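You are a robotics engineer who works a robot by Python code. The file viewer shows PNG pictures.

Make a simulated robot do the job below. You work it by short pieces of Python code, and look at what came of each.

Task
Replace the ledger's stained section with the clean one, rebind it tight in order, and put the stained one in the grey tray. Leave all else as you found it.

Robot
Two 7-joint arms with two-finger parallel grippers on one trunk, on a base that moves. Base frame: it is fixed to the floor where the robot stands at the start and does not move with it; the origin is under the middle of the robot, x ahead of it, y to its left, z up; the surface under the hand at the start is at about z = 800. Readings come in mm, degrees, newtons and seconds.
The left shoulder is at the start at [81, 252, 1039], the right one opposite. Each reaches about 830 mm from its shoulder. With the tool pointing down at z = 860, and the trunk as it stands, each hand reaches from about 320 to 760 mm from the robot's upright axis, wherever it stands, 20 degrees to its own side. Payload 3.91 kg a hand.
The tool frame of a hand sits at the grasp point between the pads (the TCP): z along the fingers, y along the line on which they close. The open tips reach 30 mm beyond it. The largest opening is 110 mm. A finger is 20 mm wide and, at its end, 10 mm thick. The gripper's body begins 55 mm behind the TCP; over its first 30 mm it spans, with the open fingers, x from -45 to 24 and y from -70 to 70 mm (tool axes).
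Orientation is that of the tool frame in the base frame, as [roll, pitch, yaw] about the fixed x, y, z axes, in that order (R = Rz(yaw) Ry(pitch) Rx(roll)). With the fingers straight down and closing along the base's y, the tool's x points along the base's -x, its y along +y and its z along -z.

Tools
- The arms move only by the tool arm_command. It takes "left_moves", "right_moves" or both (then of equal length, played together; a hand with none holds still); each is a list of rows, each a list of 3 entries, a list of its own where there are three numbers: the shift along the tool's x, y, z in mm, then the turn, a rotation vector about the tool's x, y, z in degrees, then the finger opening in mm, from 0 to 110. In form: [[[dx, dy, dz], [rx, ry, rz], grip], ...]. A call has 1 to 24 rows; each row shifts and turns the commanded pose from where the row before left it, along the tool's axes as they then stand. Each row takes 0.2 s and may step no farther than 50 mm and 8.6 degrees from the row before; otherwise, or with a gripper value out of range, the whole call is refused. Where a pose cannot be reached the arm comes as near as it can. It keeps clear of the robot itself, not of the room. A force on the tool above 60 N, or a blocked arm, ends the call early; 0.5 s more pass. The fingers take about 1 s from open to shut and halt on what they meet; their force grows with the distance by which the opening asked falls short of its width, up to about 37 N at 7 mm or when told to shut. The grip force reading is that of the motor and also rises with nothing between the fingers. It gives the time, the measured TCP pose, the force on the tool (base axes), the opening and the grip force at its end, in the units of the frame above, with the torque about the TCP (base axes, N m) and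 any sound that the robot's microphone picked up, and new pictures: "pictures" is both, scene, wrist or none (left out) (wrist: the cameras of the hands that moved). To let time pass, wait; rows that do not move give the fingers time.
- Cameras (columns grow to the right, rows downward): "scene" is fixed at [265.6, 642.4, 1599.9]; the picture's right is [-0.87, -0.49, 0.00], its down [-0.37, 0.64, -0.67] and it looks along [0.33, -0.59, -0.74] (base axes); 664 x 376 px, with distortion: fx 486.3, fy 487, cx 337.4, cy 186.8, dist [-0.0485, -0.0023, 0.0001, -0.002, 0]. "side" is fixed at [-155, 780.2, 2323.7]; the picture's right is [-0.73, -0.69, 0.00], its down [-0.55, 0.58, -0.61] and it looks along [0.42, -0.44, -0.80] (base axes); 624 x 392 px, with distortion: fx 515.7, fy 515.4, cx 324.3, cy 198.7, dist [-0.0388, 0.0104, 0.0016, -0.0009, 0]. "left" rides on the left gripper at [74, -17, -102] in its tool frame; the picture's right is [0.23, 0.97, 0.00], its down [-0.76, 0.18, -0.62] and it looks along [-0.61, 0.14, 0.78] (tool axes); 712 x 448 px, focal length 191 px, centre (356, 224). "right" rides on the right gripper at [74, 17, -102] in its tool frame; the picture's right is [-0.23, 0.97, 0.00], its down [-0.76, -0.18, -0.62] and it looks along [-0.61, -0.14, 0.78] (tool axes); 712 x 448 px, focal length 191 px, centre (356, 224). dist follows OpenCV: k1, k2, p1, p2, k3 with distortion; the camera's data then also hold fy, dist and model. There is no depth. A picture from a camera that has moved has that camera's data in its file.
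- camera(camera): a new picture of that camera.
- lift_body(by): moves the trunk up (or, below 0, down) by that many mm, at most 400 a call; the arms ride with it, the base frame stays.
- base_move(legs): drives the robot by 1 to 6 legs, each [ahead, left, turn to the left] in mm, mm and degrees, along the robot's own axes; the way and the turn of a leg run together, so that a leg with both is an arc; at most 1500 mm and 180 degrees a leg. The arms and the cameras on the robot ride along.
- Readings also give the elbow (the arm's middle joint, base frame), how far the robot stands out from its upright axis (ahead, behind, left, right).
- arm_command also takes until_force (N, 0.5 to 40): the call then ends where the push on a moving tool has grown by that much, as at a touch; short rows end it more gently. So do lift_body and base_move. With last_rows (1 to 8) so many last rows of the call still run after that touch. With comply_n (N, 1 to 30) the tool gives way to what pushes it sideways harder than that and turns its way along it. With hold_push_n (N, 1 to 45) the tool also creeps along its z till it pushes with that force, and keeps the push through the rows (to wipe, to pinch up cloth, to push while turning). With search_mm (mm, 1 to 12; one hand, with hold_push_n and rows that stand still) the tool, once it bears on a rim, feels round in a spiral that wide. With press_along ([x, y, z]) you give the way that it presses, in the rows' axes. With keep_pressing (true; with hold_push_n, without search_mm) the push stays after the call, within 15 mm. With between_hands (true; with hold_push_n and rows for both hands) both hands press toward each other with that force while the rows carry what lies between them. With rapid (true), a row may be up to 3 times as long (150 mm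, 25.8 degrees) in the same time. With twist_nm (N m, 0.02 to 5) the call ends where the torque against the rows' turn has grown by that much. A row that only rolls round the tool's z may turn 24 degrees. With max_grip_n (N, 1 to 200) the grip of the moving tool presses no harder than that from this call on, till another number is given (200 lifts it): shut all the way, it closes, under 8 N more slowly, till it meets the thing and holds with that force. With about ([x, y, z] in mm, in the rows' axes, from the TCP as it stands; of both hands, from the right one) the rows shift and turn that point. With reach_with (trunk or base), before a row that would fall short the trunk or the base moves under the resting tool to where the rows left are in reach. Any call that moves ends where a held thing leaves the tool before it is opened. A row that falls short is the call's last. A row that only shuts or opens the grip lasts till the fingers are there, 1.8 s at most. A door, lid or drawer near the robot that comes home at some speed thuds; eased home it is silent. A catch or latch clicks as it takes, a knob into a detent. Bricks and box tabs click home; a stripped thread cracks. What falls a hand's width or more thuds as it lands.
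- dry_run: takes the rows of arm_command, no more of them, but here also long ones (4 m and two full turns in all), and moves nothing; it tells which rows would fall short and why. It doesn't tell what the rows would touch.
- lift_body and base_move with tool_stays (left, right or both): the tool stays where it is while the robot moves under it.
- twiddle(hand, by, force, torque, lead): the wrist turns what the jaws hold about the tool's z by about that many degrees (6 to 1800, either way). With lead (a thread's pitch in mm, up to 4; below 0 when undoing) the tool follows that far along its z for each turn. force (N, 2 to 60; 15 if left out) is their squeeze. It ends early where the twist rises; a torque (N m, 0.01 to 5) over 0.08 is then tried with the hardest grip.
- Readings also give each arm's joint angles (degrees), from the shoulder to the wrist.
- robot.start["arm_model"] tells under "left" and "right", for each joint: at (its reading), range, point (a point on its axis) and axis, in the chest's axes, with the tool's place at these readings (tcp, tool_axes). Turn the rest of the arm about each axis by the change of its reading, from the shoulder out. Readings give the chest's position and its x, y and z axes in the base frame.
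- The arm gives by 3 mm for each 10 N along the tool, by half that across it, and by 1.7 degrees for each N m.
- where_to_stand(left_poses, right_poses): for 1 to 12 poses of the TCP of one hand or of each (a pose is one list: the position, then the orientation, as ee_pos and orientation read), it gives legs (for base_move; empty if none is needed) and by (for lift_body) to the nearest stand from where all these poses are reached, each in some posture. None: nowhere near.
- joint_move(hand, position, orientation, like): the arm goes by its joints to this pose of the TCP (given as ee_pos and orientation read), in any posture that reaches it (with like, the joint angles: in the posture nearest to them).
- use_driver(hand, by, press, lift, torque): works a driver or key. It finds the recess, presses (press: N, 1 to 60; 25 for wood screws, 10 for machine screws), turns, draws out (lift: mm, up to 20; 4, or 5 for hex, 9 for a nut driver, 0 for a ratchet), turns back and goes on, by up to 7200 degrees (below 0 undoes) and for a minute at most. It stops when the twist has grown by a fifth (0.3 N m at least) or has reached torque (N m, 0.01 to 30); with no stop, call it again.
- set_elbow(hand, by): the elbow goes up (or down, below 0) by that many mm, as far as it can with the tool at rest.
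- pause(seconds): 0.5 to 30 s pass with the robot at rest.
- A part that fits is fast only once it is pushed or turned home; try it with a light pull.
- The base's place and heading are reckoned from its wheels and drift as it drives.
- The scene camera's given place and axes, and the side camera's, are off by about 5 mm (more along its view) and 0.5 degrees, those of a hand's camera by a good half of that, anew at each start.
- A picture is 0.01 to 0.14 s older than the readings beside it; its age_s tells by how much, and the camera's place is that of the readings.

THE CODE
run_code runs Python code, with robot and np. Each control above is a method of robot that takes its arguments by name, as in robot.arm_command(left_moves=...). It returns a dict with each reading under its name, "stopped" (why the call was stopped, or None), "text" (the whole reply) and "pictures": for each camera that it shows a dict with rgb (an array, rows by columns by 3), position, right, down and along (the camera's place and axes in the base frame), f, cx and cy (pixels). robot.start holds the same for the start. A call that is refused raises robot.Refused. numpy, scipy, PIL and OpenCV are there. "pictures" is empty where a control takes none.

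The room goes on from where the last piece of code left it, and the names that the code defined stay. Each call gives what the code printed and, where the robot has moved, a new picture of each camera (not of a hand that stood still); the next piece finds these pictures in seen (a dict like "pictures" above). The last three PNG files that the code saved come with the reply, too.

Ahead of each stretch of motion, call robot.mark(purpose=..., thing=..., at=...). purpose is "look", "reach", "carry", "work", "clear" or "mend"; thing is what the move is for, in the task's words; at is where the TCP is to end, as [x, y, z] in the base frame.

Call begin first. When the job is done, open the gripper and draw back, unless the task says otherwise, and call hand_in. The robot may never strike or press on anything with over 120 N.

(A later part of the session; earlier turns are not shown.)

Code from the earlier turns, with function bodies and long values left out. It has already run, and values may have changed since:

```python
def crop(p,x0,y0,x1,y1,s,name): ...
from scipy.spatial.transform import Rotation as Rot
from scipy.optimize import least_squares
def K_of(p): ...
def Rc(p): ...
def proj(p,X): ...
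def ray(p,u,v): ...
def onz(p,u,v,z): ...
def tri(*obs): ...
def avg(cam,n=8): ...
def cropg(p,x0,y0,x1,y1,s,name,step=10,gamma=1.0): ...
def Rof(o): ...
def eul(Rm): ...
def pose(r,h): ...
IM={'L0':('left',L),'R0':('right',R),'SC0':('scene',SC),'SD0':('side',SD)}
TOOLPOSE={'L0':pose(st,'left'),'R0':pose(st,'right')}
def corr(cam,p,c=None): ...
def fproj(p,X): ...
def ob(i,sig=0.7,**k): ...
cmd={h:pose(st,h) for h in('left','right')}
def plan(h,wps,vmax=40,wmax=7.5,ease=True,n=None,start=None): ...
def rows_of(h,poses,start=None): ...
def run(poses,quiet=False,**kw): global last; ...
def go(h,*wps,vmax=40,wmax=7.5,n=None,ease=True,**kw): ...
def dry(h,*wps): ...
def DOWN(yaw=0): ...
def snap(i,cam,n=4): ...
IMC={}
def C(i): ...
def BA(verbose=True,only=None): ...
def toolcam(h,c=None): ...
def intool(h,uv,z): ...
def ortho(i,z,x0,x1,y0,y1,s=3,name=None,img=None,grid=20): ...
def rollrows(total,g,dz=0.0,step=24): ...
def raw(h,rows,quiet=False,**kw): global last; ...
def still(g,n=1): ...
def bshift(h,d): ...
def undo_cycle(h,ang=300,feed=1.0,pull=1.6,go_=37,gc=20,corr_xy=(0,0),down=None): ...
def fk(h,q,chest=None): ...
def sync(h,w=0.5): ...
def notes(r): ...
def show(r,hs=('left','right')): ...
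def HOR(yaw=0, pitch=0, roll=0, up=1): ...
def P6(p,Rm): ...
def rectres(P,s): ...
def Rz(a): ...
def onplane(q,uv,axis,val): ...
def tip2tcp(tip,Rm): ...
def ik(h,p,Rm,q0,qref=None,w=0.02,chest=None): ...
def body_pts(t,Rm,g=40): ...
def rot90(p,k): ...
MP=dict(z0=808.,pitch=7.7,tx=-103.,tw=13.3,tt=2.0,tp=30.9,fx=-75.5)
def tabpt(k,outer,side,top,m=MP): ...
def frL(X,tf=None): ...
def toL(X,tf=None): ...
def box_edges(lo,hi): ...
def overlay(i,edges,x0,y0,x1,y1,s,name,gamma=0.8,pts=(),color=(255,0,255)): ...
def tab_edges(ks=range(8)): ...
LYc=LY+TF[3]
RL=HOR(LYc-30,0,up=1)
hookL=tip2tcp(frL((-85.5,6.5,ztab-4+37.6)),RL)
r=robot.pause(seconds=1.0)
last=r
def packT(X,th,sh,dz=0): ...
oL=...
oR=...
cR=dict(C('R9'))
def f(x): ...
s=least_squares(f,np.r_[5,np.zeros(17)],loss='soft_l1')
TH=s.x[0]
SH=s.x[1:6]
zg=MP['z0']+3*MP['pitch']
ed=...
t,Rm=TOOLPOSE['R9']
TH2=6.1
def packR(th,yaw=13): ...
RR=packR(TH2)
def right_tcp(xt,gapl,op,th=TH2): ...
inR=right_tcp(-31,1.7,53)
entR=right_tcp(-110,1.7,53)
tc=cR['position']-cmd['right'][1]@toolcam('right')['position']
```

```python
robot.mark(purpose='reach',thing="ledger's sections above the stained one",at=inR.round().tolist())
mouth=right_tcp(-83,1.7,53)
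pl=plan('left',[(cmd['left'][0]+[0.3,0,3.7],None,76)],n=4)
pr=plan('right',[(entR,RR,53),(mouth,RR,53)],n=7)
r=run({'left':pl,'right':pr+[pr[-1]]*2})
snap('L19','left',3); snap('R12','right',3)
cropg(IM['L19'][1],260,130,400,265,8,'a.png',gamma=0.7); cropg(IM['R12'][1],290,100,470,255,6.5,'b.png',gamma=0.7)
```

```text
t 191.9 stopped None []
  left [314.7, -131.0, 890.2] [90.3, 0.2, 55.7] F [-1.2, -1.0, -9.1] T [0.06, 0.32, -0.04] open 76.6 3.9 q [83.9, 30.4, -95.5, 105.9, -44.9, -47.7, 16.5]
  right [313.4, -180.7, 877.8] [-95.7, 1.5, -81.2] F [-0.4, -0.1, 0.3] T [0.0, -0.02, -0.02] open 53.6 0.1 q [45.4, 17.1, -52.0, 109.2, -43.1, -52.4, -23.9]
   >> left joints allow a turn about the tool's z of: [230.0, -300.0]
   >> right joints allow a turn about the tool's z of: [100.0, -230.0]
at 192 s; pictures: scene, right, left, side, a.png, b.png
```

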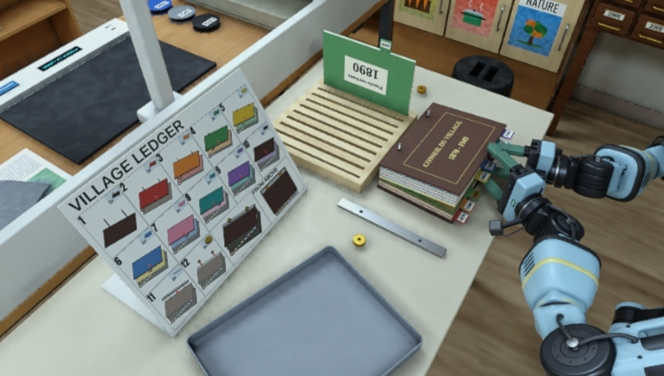

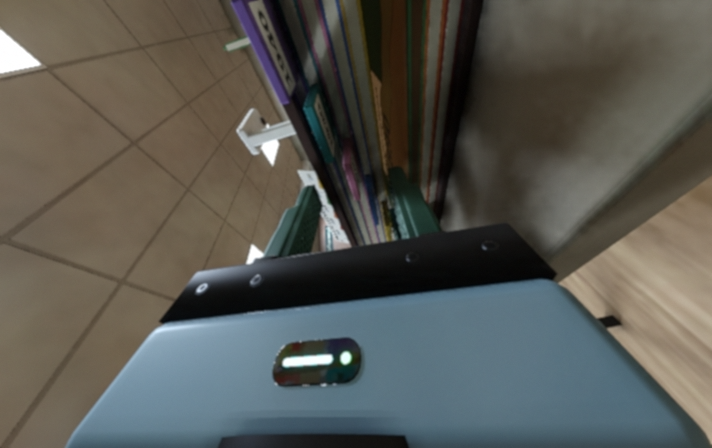

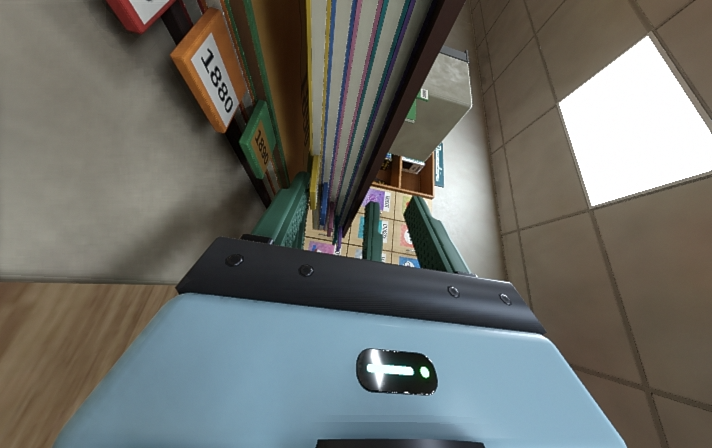

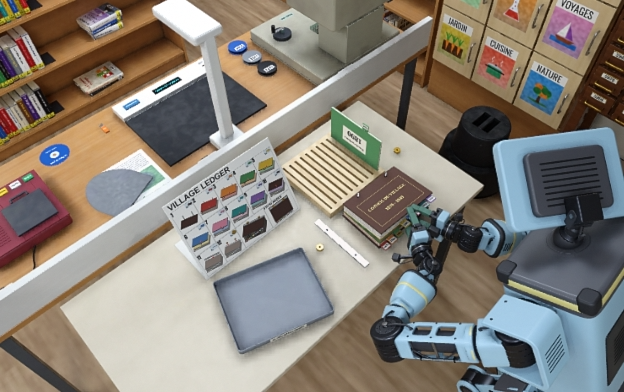

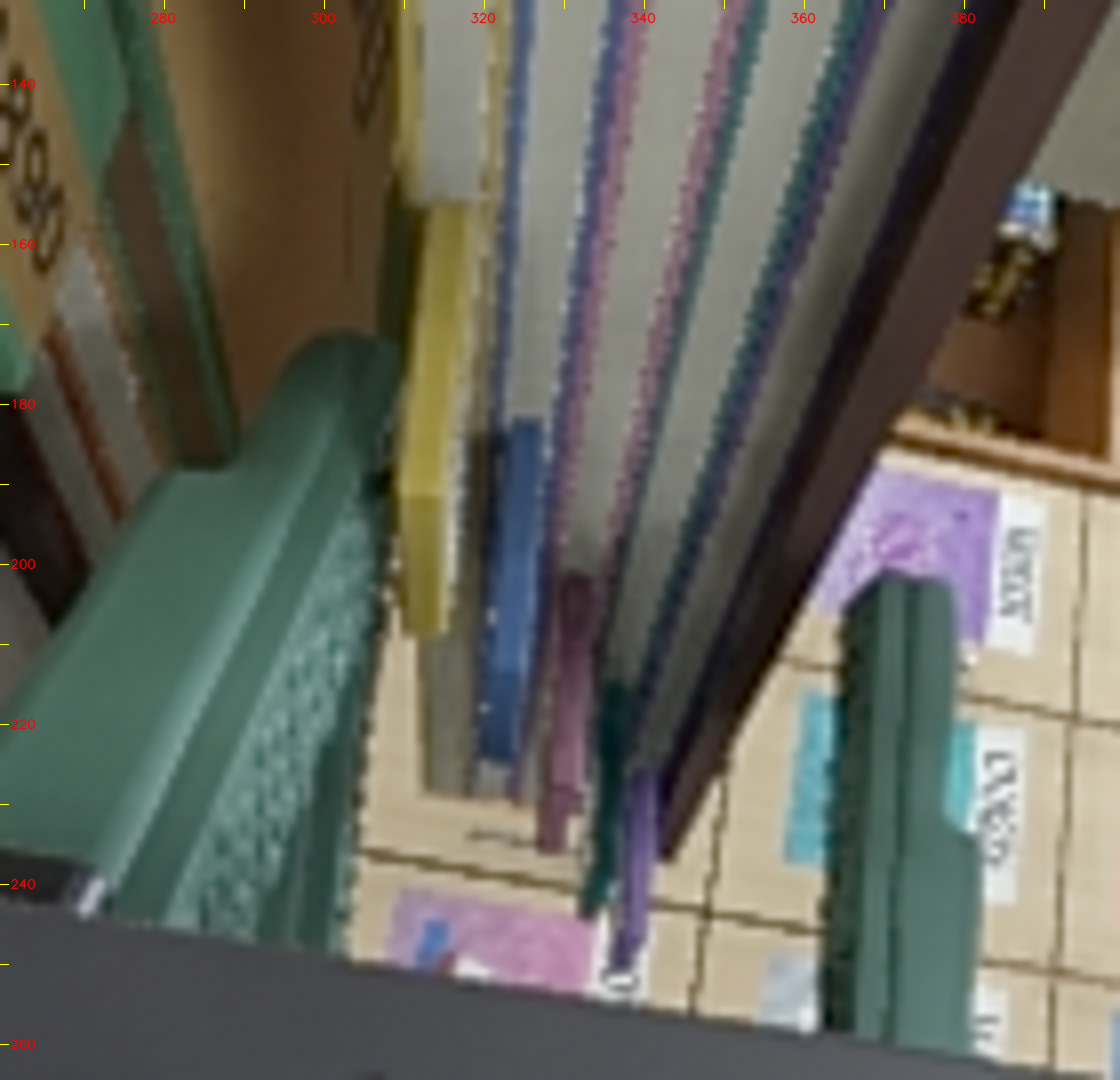

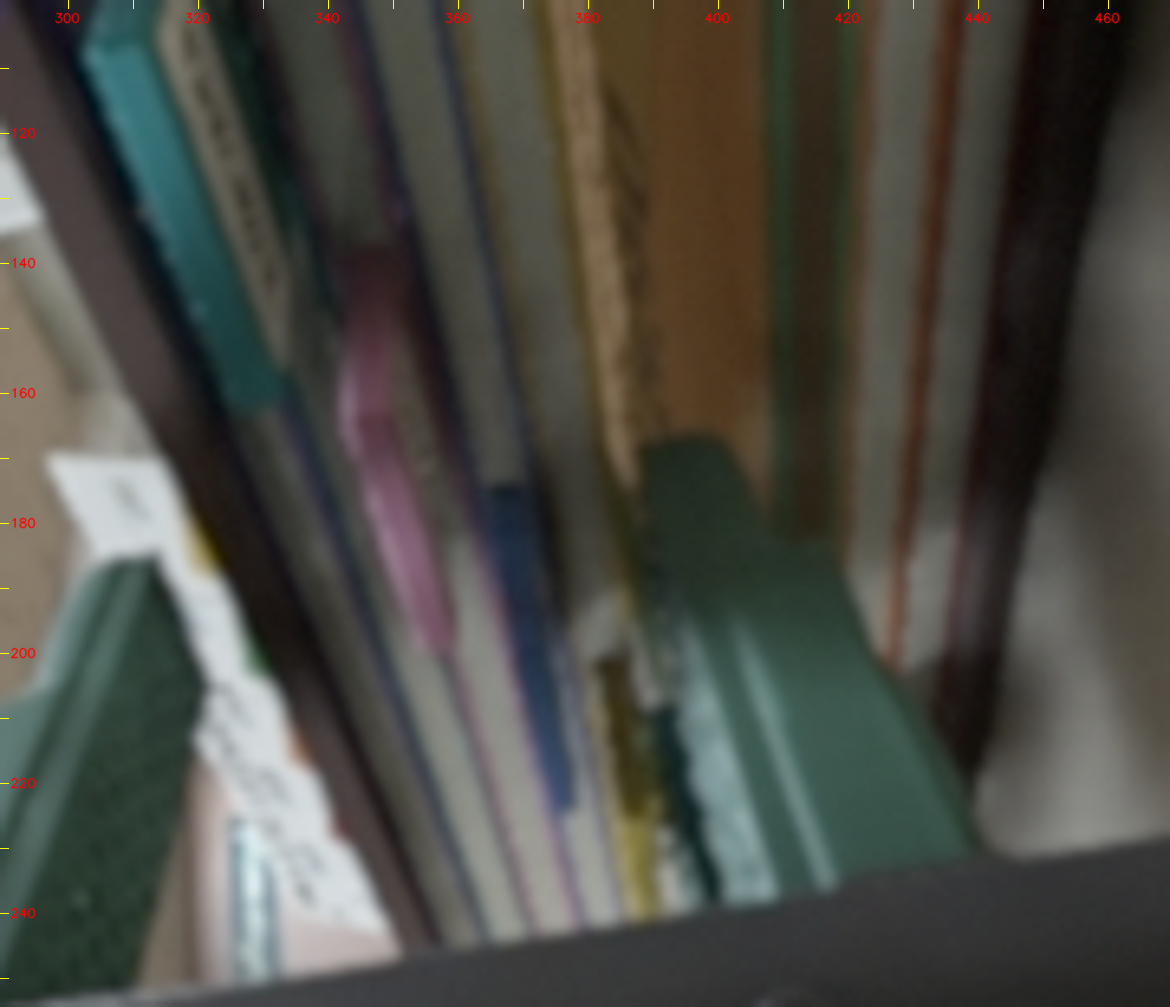

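```python
t,Rm=cmd['right']; q=toolcam('right'); nrm=Rm.T@Rz(LYc)@np.array([1,0,0.])
def at_x(uv,x):
    o=q['position']; d=ray(q,*uv); o_=toL(t+Rm@o); d_=(Rm@d)@Rz(LYc); k=(x-o_[0])/d_[0]; return o+d*k, o_+d_*k
for nm,uv,x in[('yellow bottom',(384.7,172),-75.5),('yellow bottom',(376,110),-75.5),('green top',(408,172),-75.5),('green top',(407.5,110),-75.5),('cover top',(312,169),-77),('cover top',(350,244),-77)]: print(nm,*at_x(uv,x))
print('pad',intool('right',(388.3,168.5),29.5),intool('right',(314,184.5),29.5))
```

```text
yellow bottom [ 5.4 26.1 35.6] [-75.5 -26.5 847.9]
yellow bottom [48.3 26.  25.7] [-75.5 -70.5 848. ]
green top [-0.2 43.6 38.8] [-75.5 -20.3 830.3]
green top [43.5 44.  28.7] [-75.5 -65.2 829.9]
cover top [ 24.1 -22.2  24.4] [-77.  -47.3 896.6]
cover top [-72.8 -21.1  46.9] [-77.   52.3 895.6]
pad [10.3 28.6 29.5] [ 10.6 -26.9  29.5]
at 192 s; pictures: none, as the robot has not moved
```

```python
inR=right_tcp(-31,0.5,53); mid=right_tcp(-77,0.6,53)
r=go('right',(mid,RR,53),(inR,RR,53),vmax=6,until_force=4)
show(r,['left'])
snap('L20','left',3); snap('R13','right',3); snap('SC6','scene',8)
cropg(IM['L20'][1],260,130,420,265,7,'a.png',gamma=0.7); cropg(IM['SC6'][1],370,90,560,250,6,'c.png',gamma=0.8)
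```

```text
t 194.7 stopped None []
  right [367.1, -173.5, 873.0] [-95.7, 1.5, -81.2] F [-1.3, -0.6, -0.6] T [0.04, -0.02, -0.04] open 53.6 0.0 q [51.8, 13.9, -51.3, 98.3, -41.3, -47.9, -21.5]
   >> right joints allow a turn about the tool's z of: [100.0, -230.0]
t 194.7 stopped None []
  left [314.7, -131.1, 890.2] [90.3, 0.1, 55.7] F [-0.7, -0.1, -8.1] T [0.04, 0.24, 0.01] open 76.3 3.9 q [83.9, 30.4, -95.5, 105.9, -45.0, -47.7, 16.6]
   >> right joints allow a turn about the tool's z of: [100.0, -230.0]
at 195 s; pictures: scene, right, side, a.png, c.png
```

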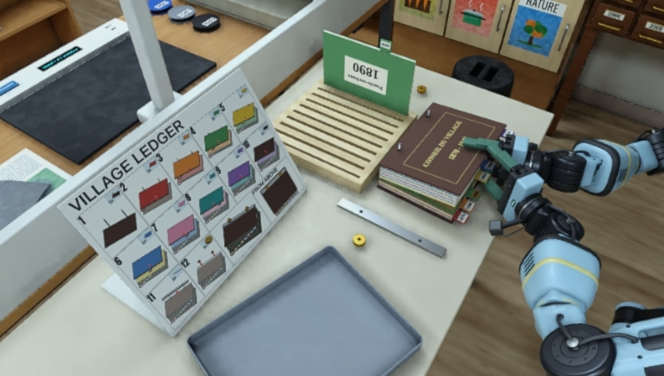

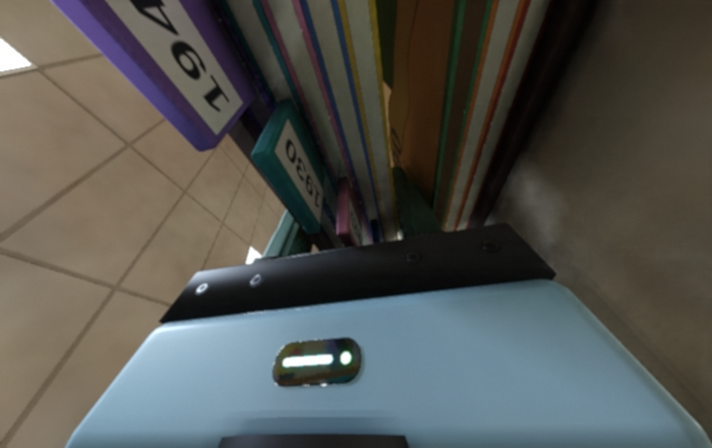

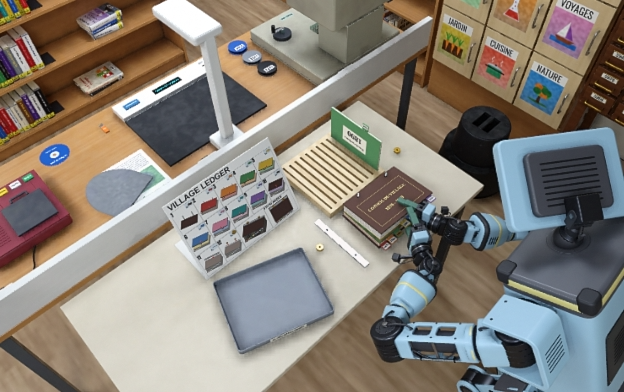

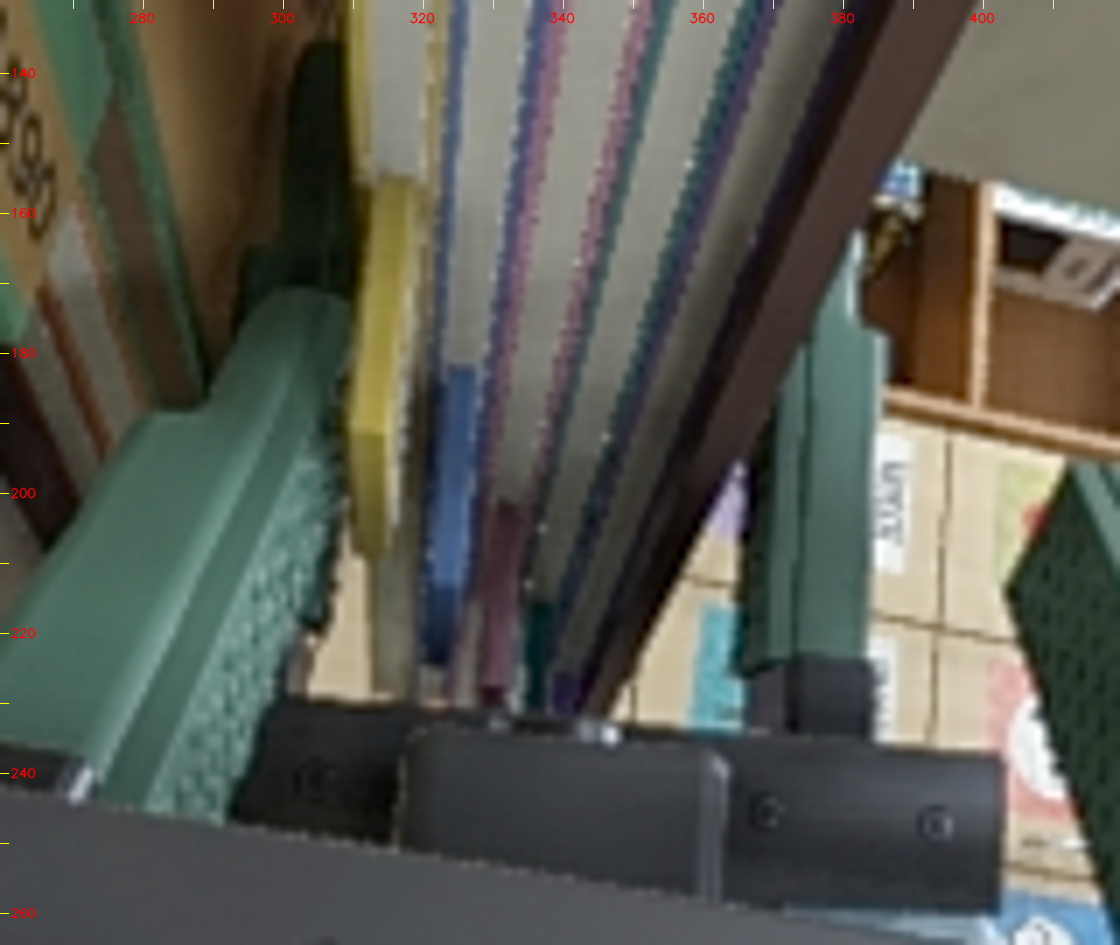

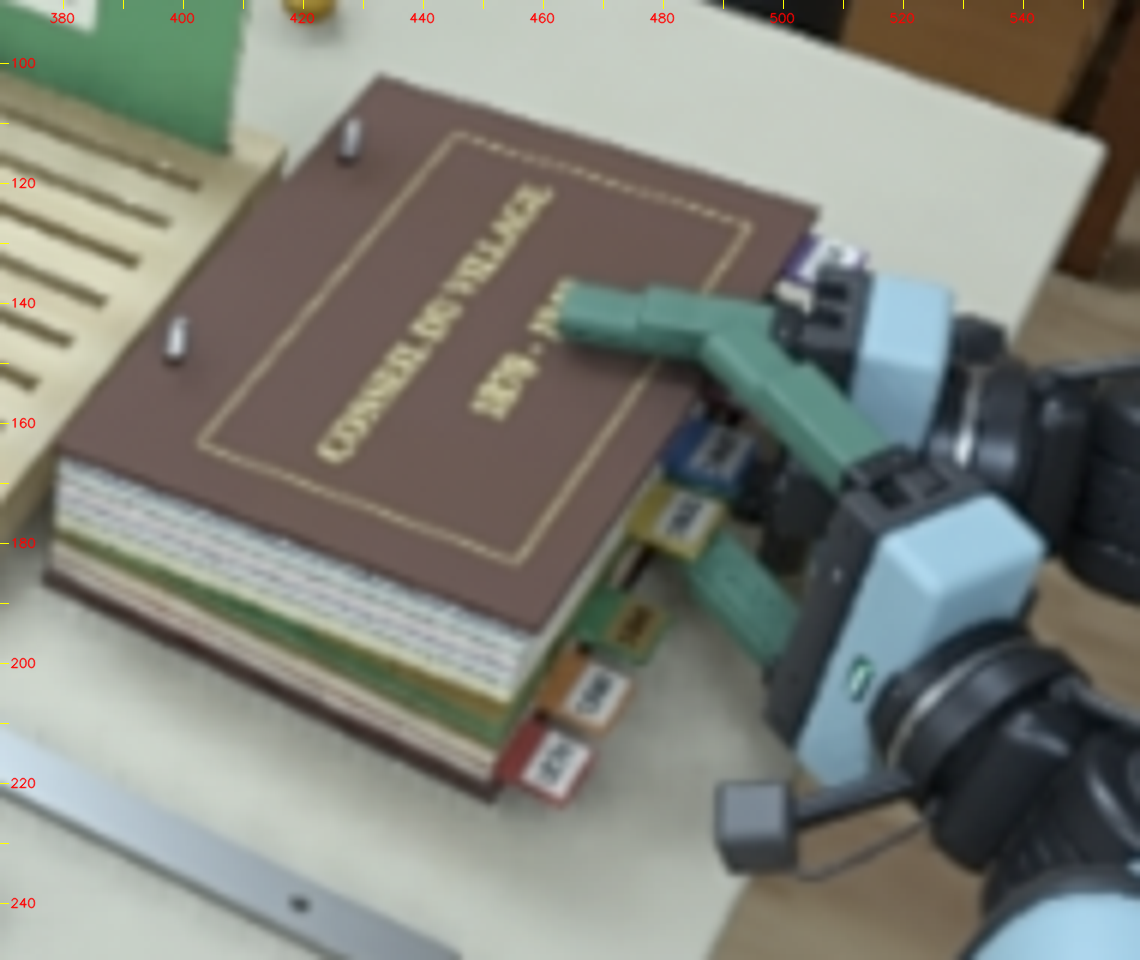

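```python
robot.mark(purpose='carry',thing="ledger's sections above the stained one",at=[235,-452,825])
r=raw('right',[[[0,1.7,0],[0,0,0],50],[[0,1.7,0],[0,0,0],46.5],[[0,0.8,0],[0,0,0],42]]+still(20,3))
show(r,['left'])
def packstate(r):
    t,Rm=pose(r,'right'); Rp=Rz(-LYc)@Rm@HOR(13,0,up=-1).T; e=Rot.from_matrix(Rp).as_euler('ZYX',degrees=True)
    F=np.array(r.get('right_mean force') or r['right_wrist_force'])@Rz(LYc); T=np.array(r['right_torque'])@Rz(LYc)
    print('tcp',toL(t),'yaw,pitch,roll',e.round(2).tolist(),'F',F.round(1),'T',T.round(2).tolist(),'open',r['right_opening'],r['right_grip_force'])
packstate(r)
snap('R14','right',3); snap('SC7','scene',6)
```

```text
t 201.1 stopped None []
  right [366.9, -174.2, 867.6] [-95.6, 1.4, -81.3] F [1.6, 0.1, 3.5] T [-0.02, 0.04, 0.0] open 45.4 36.6 q [51.5, 13.8, -51.3, 97.8, -42.1, -47.5, -21.0]
   >> right joints allow a turn about the tool's z of: [100.0, -230.0]
   mean [0.89, 1.44, 3.53] elbow [-15.1, -435.3, 848.8]
t 201.1 stopped None []
  left [314.7, -131.2, 889.7] [90.4, 0.2, 55.7] F [-0.3, -1.1, -10.5] T [0.05, 0.36, -0.05] open 76.6 4.6 q [83.9, 30.4, -95.5, 105.8, -44.8, -47.6, 16.6]
   >> right joints allow a turn about the tool's z of: [100.0, -230.0]
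tcp [-55.2 -17.  868.5] yaw,pitch,roll [0.08, 5.77, 0.11] F [0.8 1.5 3.5] T [-0.02, 0.04, 0.0] open 45.4 36.6
at 204 s; pictures: scene, right, side
```

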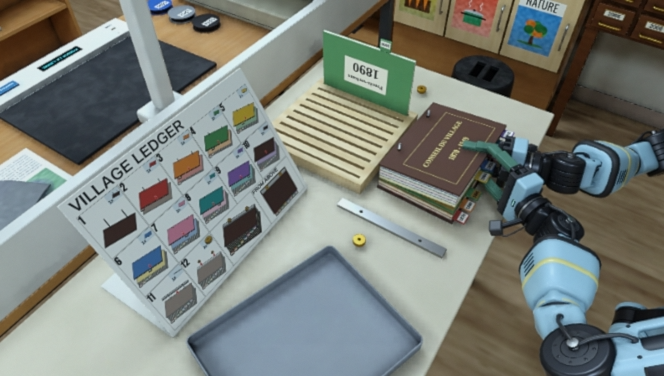

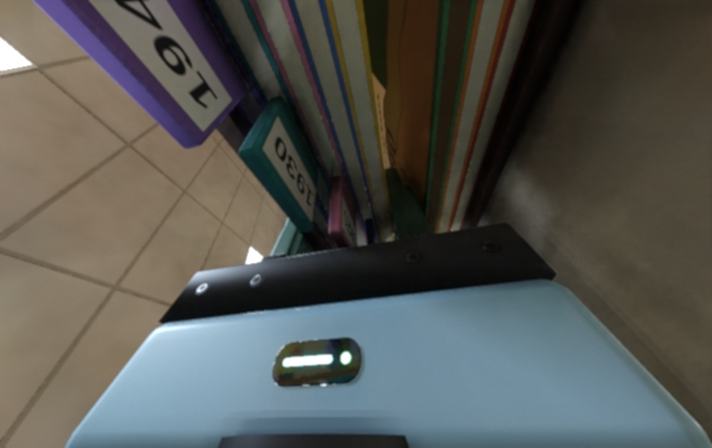

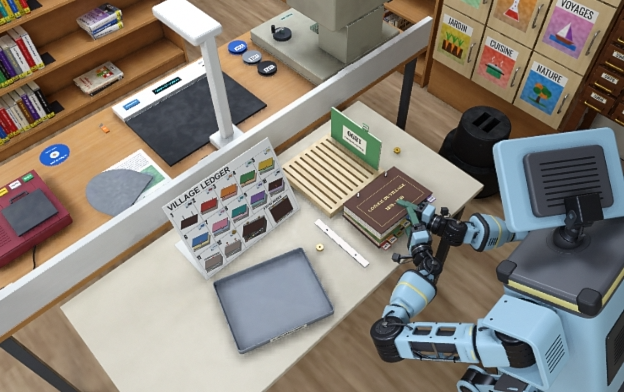

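```python
def rotL(Rm,pitch=0,roll=0,yaw=0):
    return Rz(LYc)@Rot.from_euler('ZYX',[yaw,pitch,roll],degrees=True).as_matrix()@Rz(-LYc)@Rm
def dL(d): return Rz(LYc)@np.array(d,float)
pr=plan('right',[(cmd['right'][0]+dL((0,0,3.8)),rotL(cmd['right'][1],-2.8),20)],n=6)
pl=plan('left',[(cmd['left'][0]+[0,0,-4],None,76)],n=6)
r=run({'left':pl+[pl[-1]]*3,'right':pr+[pr[-1]]*3}); packstate(r)
snap('R15','right',2); snap('SC8','scene',6); cropg(IM['SC8'][1],370,90,560,250,6,'c.png',gamma=0.8)
```

```text
t 207.4 stopped None []
  left [314.9, -131.2, 888.5] [90.3, 0.3, 55.6] F [-4.8, 0.1, -6.4] T [0.04, 0.37, -0.03] open 76.2 3.3 q [83.6, 30.4, -95.4, 105.6, -45.3, -47.4, 16.9]
  right [365.7, -173.1, 868.4] [-95.2, 1.1, -81.3] F [2.3, 2.4, -5.7] T [0.11, 0.85, 0.04] open 45.3 37.2 q [51.2, 13.7, -51.3, 97.6, -43.2, -47.1, -20.5]
   >> left joints allow a turn about the tool's z of: [230.0, -300.0]
   >> right joints allow a turn about the tool's z of: [100.0, -230.0]
tcp [-56.4 -16.  869.3] yaw,pitch,roll [0.05, 5.31, -0.1] F [ 2.7  2.1 -6.6] T [0.05, 0.86, 0.04] open 45.3 37.2
at 210 s; pictures: scene, side, c.png
```

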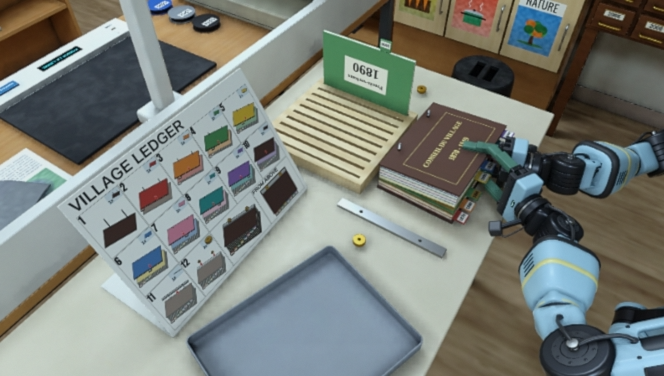

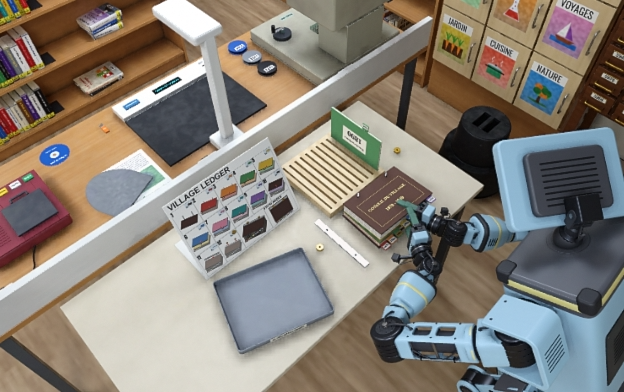

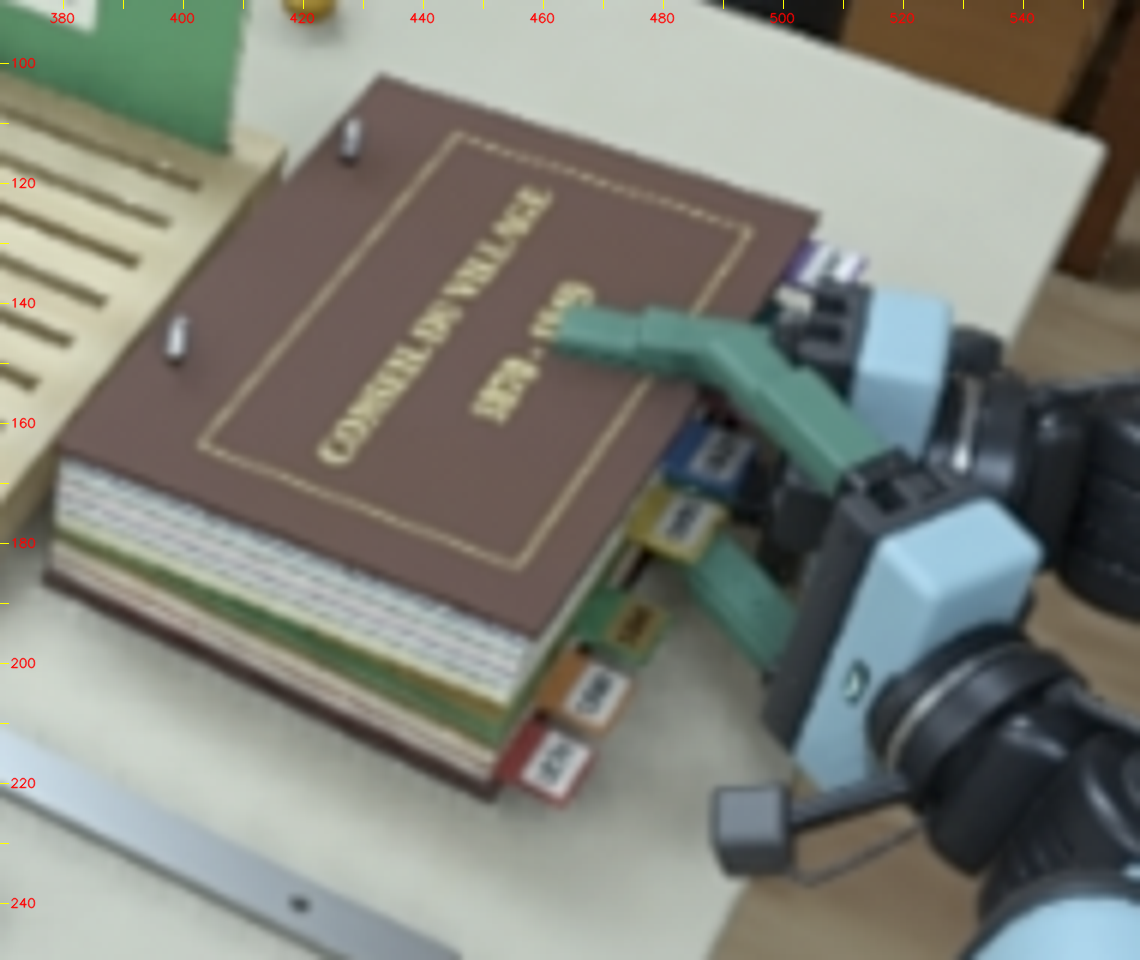

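```python
pr=plan('right',[(cmd['right'][0]+dL((0,0,4.5)),rotL(cmd['right'][1],-1.6),20)],n=5)
pl=plan('left',[(cmd['left'][0]+dL((-0.6,0,-4.5)),None,76)],n=5)
r=run({'left':pl+[pl[-1]]*3,'right':pr+[pr[-1]]*3}); packstate(r); print(toL(cmd['right'][0]),cmd['left'][0])
snap('R15','right',2); snap('SC8','scene',4); snap('L21','left',2); cropg(IM['SC8'][1],370,90,560,250,6,'c.png',gamma=0.8); cropg(IM['L21'][1],260,130,420,265,7,'a.png',gamma=0.7)
```

```text
t 213.9 stopped None []
  left [314.5, -129.5, 884.4] [89.8, 0.0, 55.9] F [0.3, -0.3, -0.4] T [-0.02, 0.0, 0.01] open 75.5 0.1 q [82.9, 30.3, -95.3, 104.9, -46.9, -47.4, 17.5]
  right [365.5, -172.9, 871.0] [-94.4, 0.6, -81.4] F [-1.9, -0.3, -17.6] T [-0.09, 1.48, -0.05] open 45.3 36.6 q [51.2, 13.6, -51.2, 97.8, -44.2, -47.0, -20.6]
   >> left joints allow a turn about the tool's z of: [230.0, -300.0]
   >> right joints allow a turn about the tool's z of: [100.0, -230.0]
tcp [-56.7 -15.8 871.9] yaw,pitch,roll [-0.09, 4.42, -0.41] F [ -1.7  -0.5 -17.6] T [-0.2, 1.47, -0.05] open 45.3 36.6
[-57.  -17.3 877.4] [ 314.1 -131.5  883.2]
at 216 s; pictures: scene, right, left, side, c.png, a.png
```

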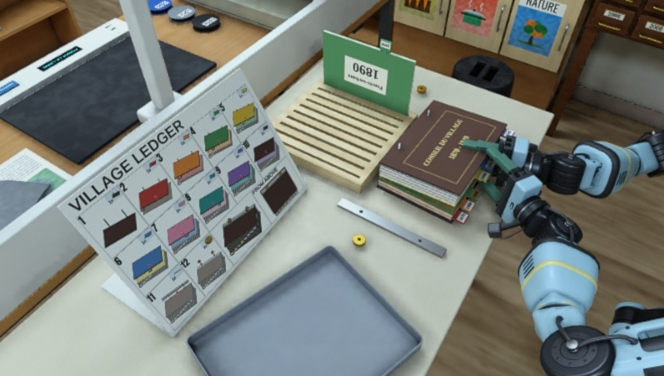

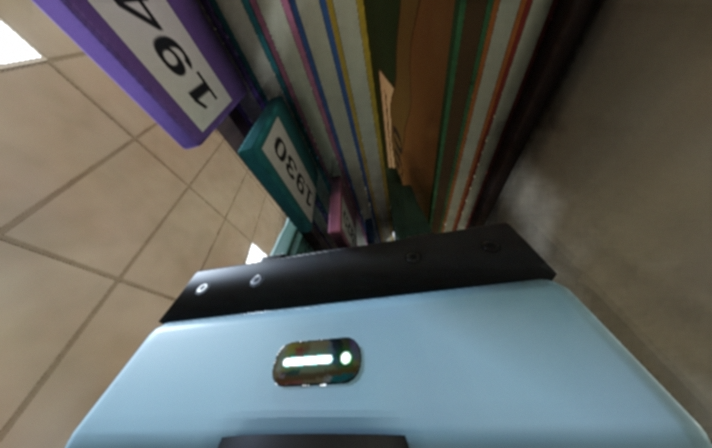

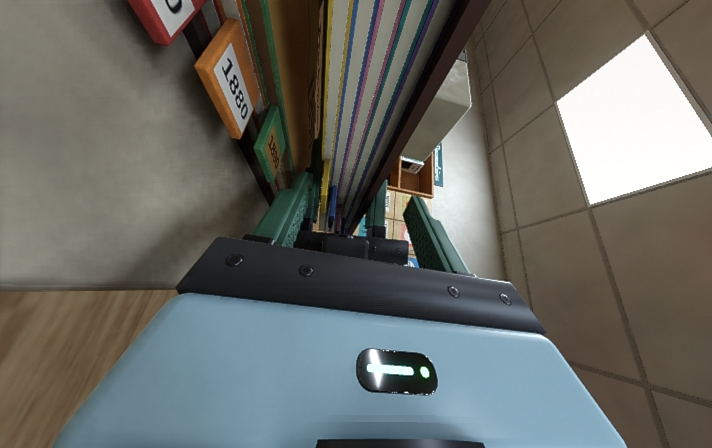

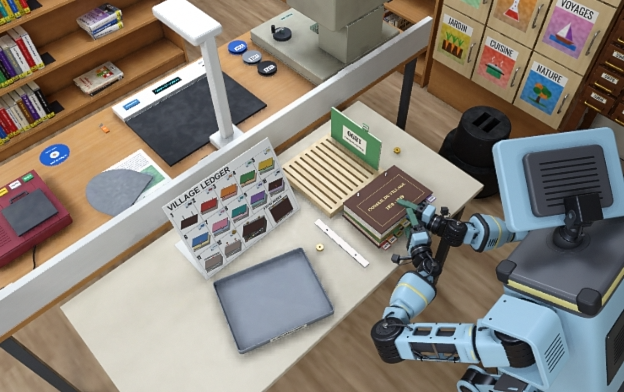

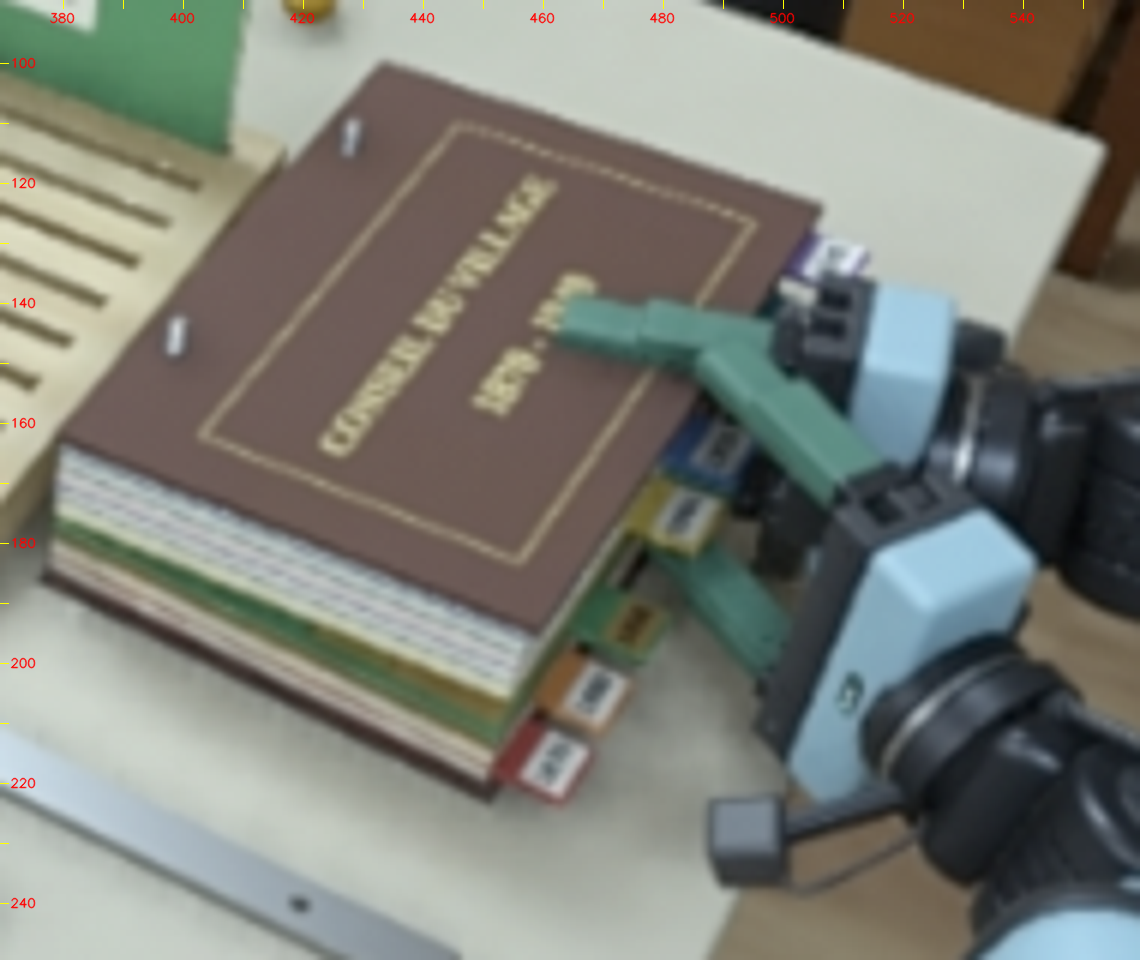

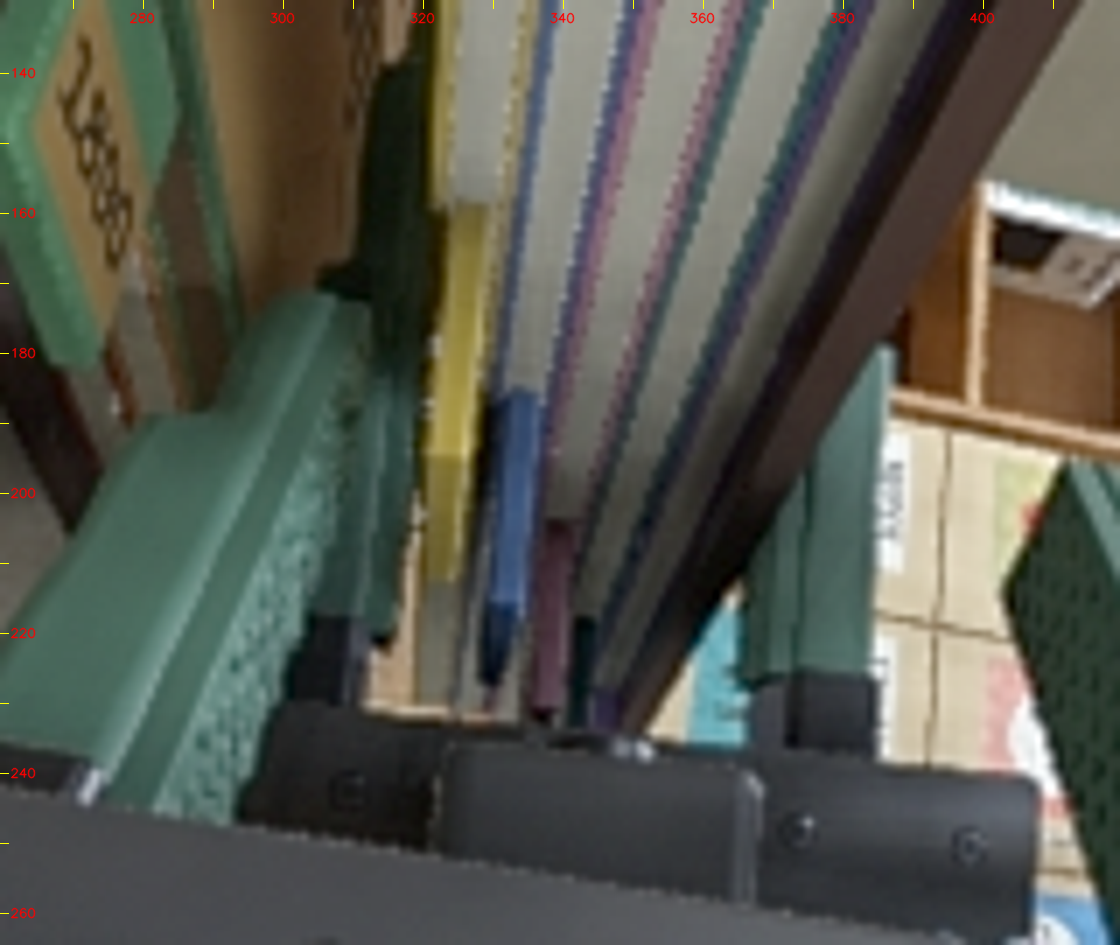

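```python
sync('left',0.4)
pr=plan('right',[(cmd['right'][0]+dL((-0.6,0,18)),rotL(cmd['right'][1],-0.6,0.3),20)],n=7)
pl=plan('left',[(cmd['left'][0]-48*RL[:,2],None,70)],n=7)
r=run({'left':pl+[pl[-1]]*3,'right':pr+[pr[-1]]*3}); packstate(r); print(toL(cmd['right'][0]))
snap('R16','right',3); snap('SC9','scene',6); snap('L22','left',3); cropg(IM['SC9'][1],370,80,560,240,6,'c.png',gamma=0.8)
```

```text
t 220.1 stopped None []
  left [273.9, -105.7, 883.3] [90.0, -0.3, 55.9] F [0.3, 0.2, -0.2] T [-0.01, 0.02, 0.04] open 70.9 0.0 q [81.0, 36.2, -97.1, 114.1, -48.8, -51.2, 15.5]
  right [366.8, -174.2, 891.1] [-92.9, 0.6, -81.3] F [-0.5, 0.7, -14.2] T [-0.13, 1.01, -0.02] open 45.3 37.5 q [52.0, 13.9, -50.9, 100.0, -43.2, -47.9, -22.1]
   >> left joints allow a turn about the tool's z of: [220.0, -300.0]
   >> right joints allow a turn about the tool's z of: [100.0, -230.0]
tcp [-55.3 -17.  892. ] yaw,pitch,roll [0.02, 2.96, -0.07] F [  0.    0.6 -14.8] T [-0.21, 1.0, -0.02] open 45.3 37.5
[-57.6 -17.3 895.4]
at 223 s; pictures: scene, right, left, side, c.png
```

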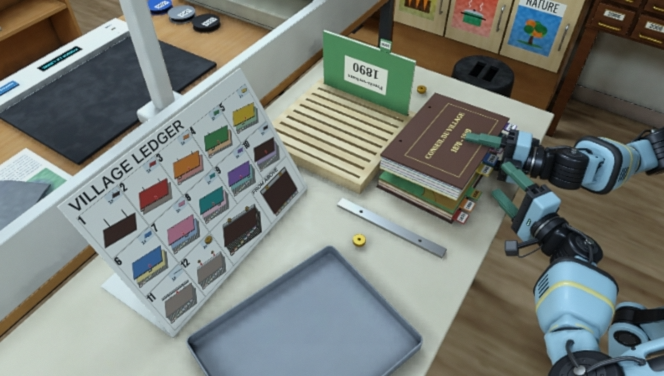

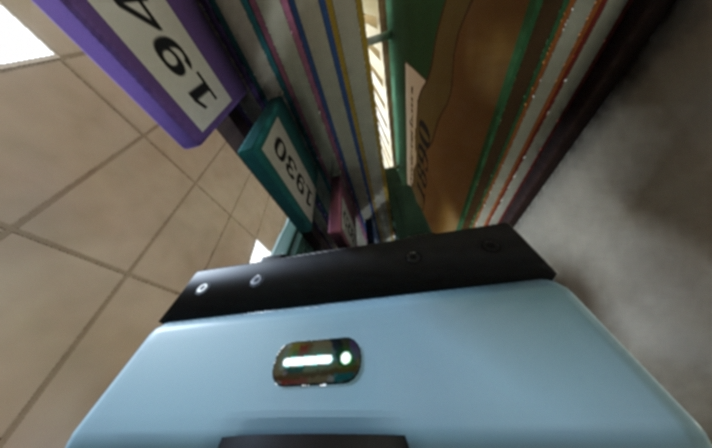

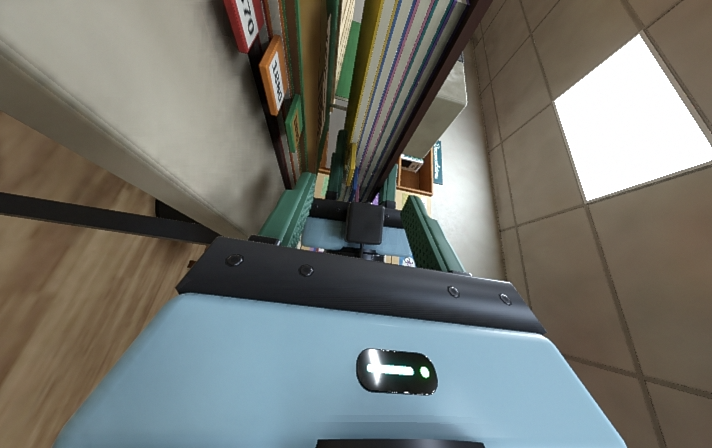

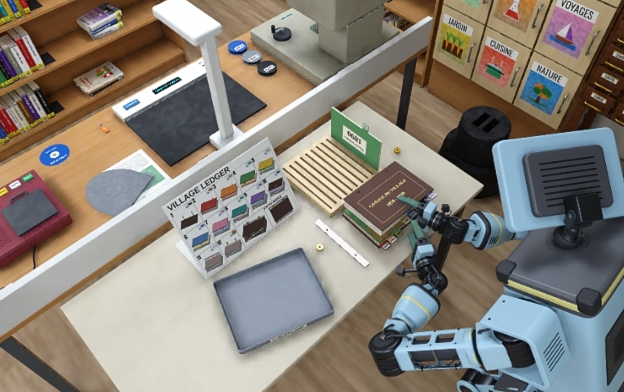

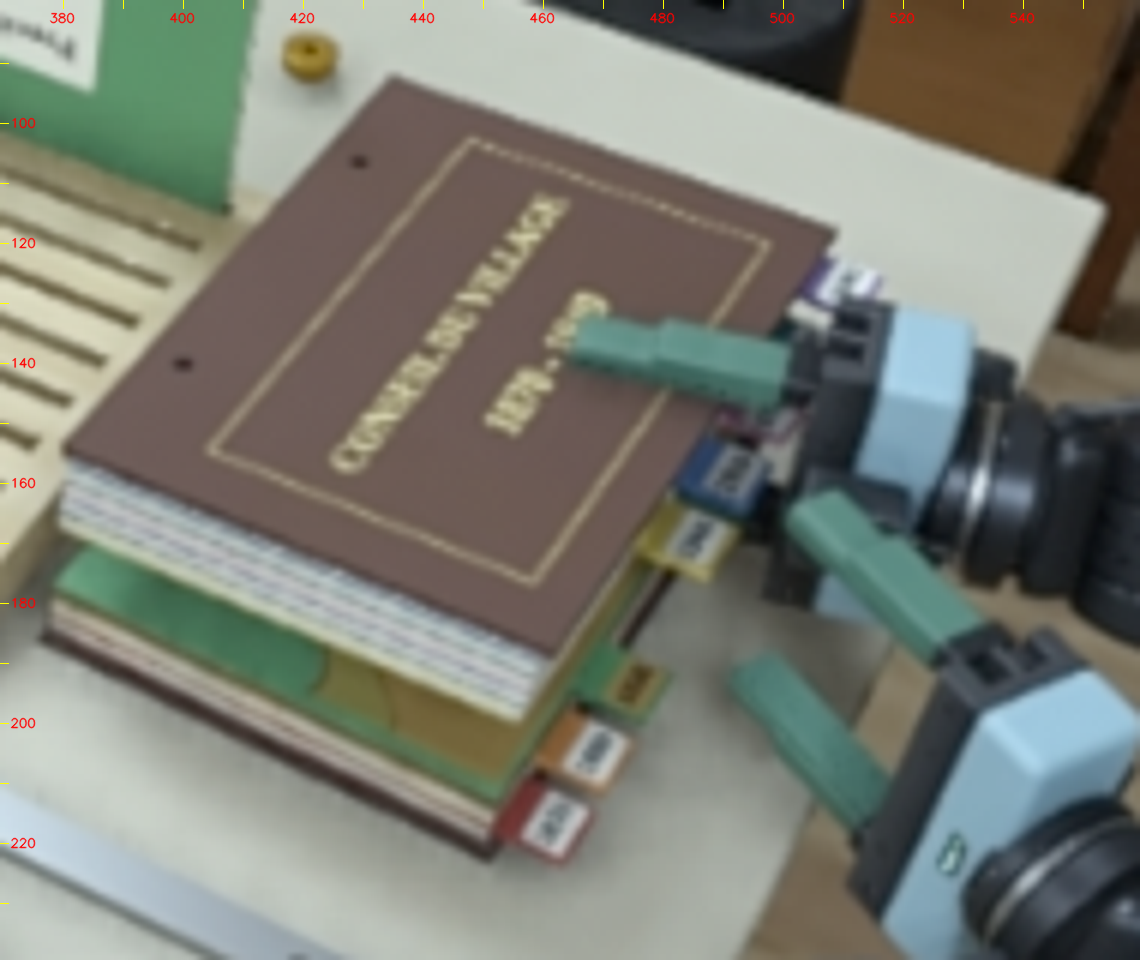

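```python
PACK_ON=(pose(last,'right'),cmd['right'])
r=go('right',(cmd['right'][0]+[0,0,43],None,20),vmax=7,until_force=8)
r=raw('right',still(20,3),quiet=True); packstate(r)
PACK_UP=(pose(last,'right'),cmd['right'])
snap('R17','right',6); snap('SC10','scene',12); snap('L23','left',4); snap('SD10','side',8)
cropg(IM['SC10'][1],370,60,560,240,6,'c.png',gamma=0.8); cropg(IM['R17'][1],330,0,520,200,6,'b.png',gamma=0.8); cropg(IM['L23'][1],0,0,460,300,2.8,'a.png',gamma=0.8,step=20)
```

```text
t 227.8 stopped None []
  right [365.3, -173.4, 935.0] [-93.0, 0.5, -81.4] F [0.7, 0.3, -14.7] T [-0.2, 1.03, 0.0] open 45.3 37.2 q [55.0, 14.2, -50.2, 105.3, -36.3, -52.8, -28.8]
   >> right joints allow a turn about the tool's z of: [100.0, -230.0]
tcp [-56.8 -16.4 935.5] yaw,pitch,roll [-0.09, 3.04, -0.19] F [ -0.2  -0.2 -15. ] T [-0.25, 1.0, 0.02] open 45.3 36.9
at 237 s; pictures: scene, right, side, c.png, b.png, a.png
```

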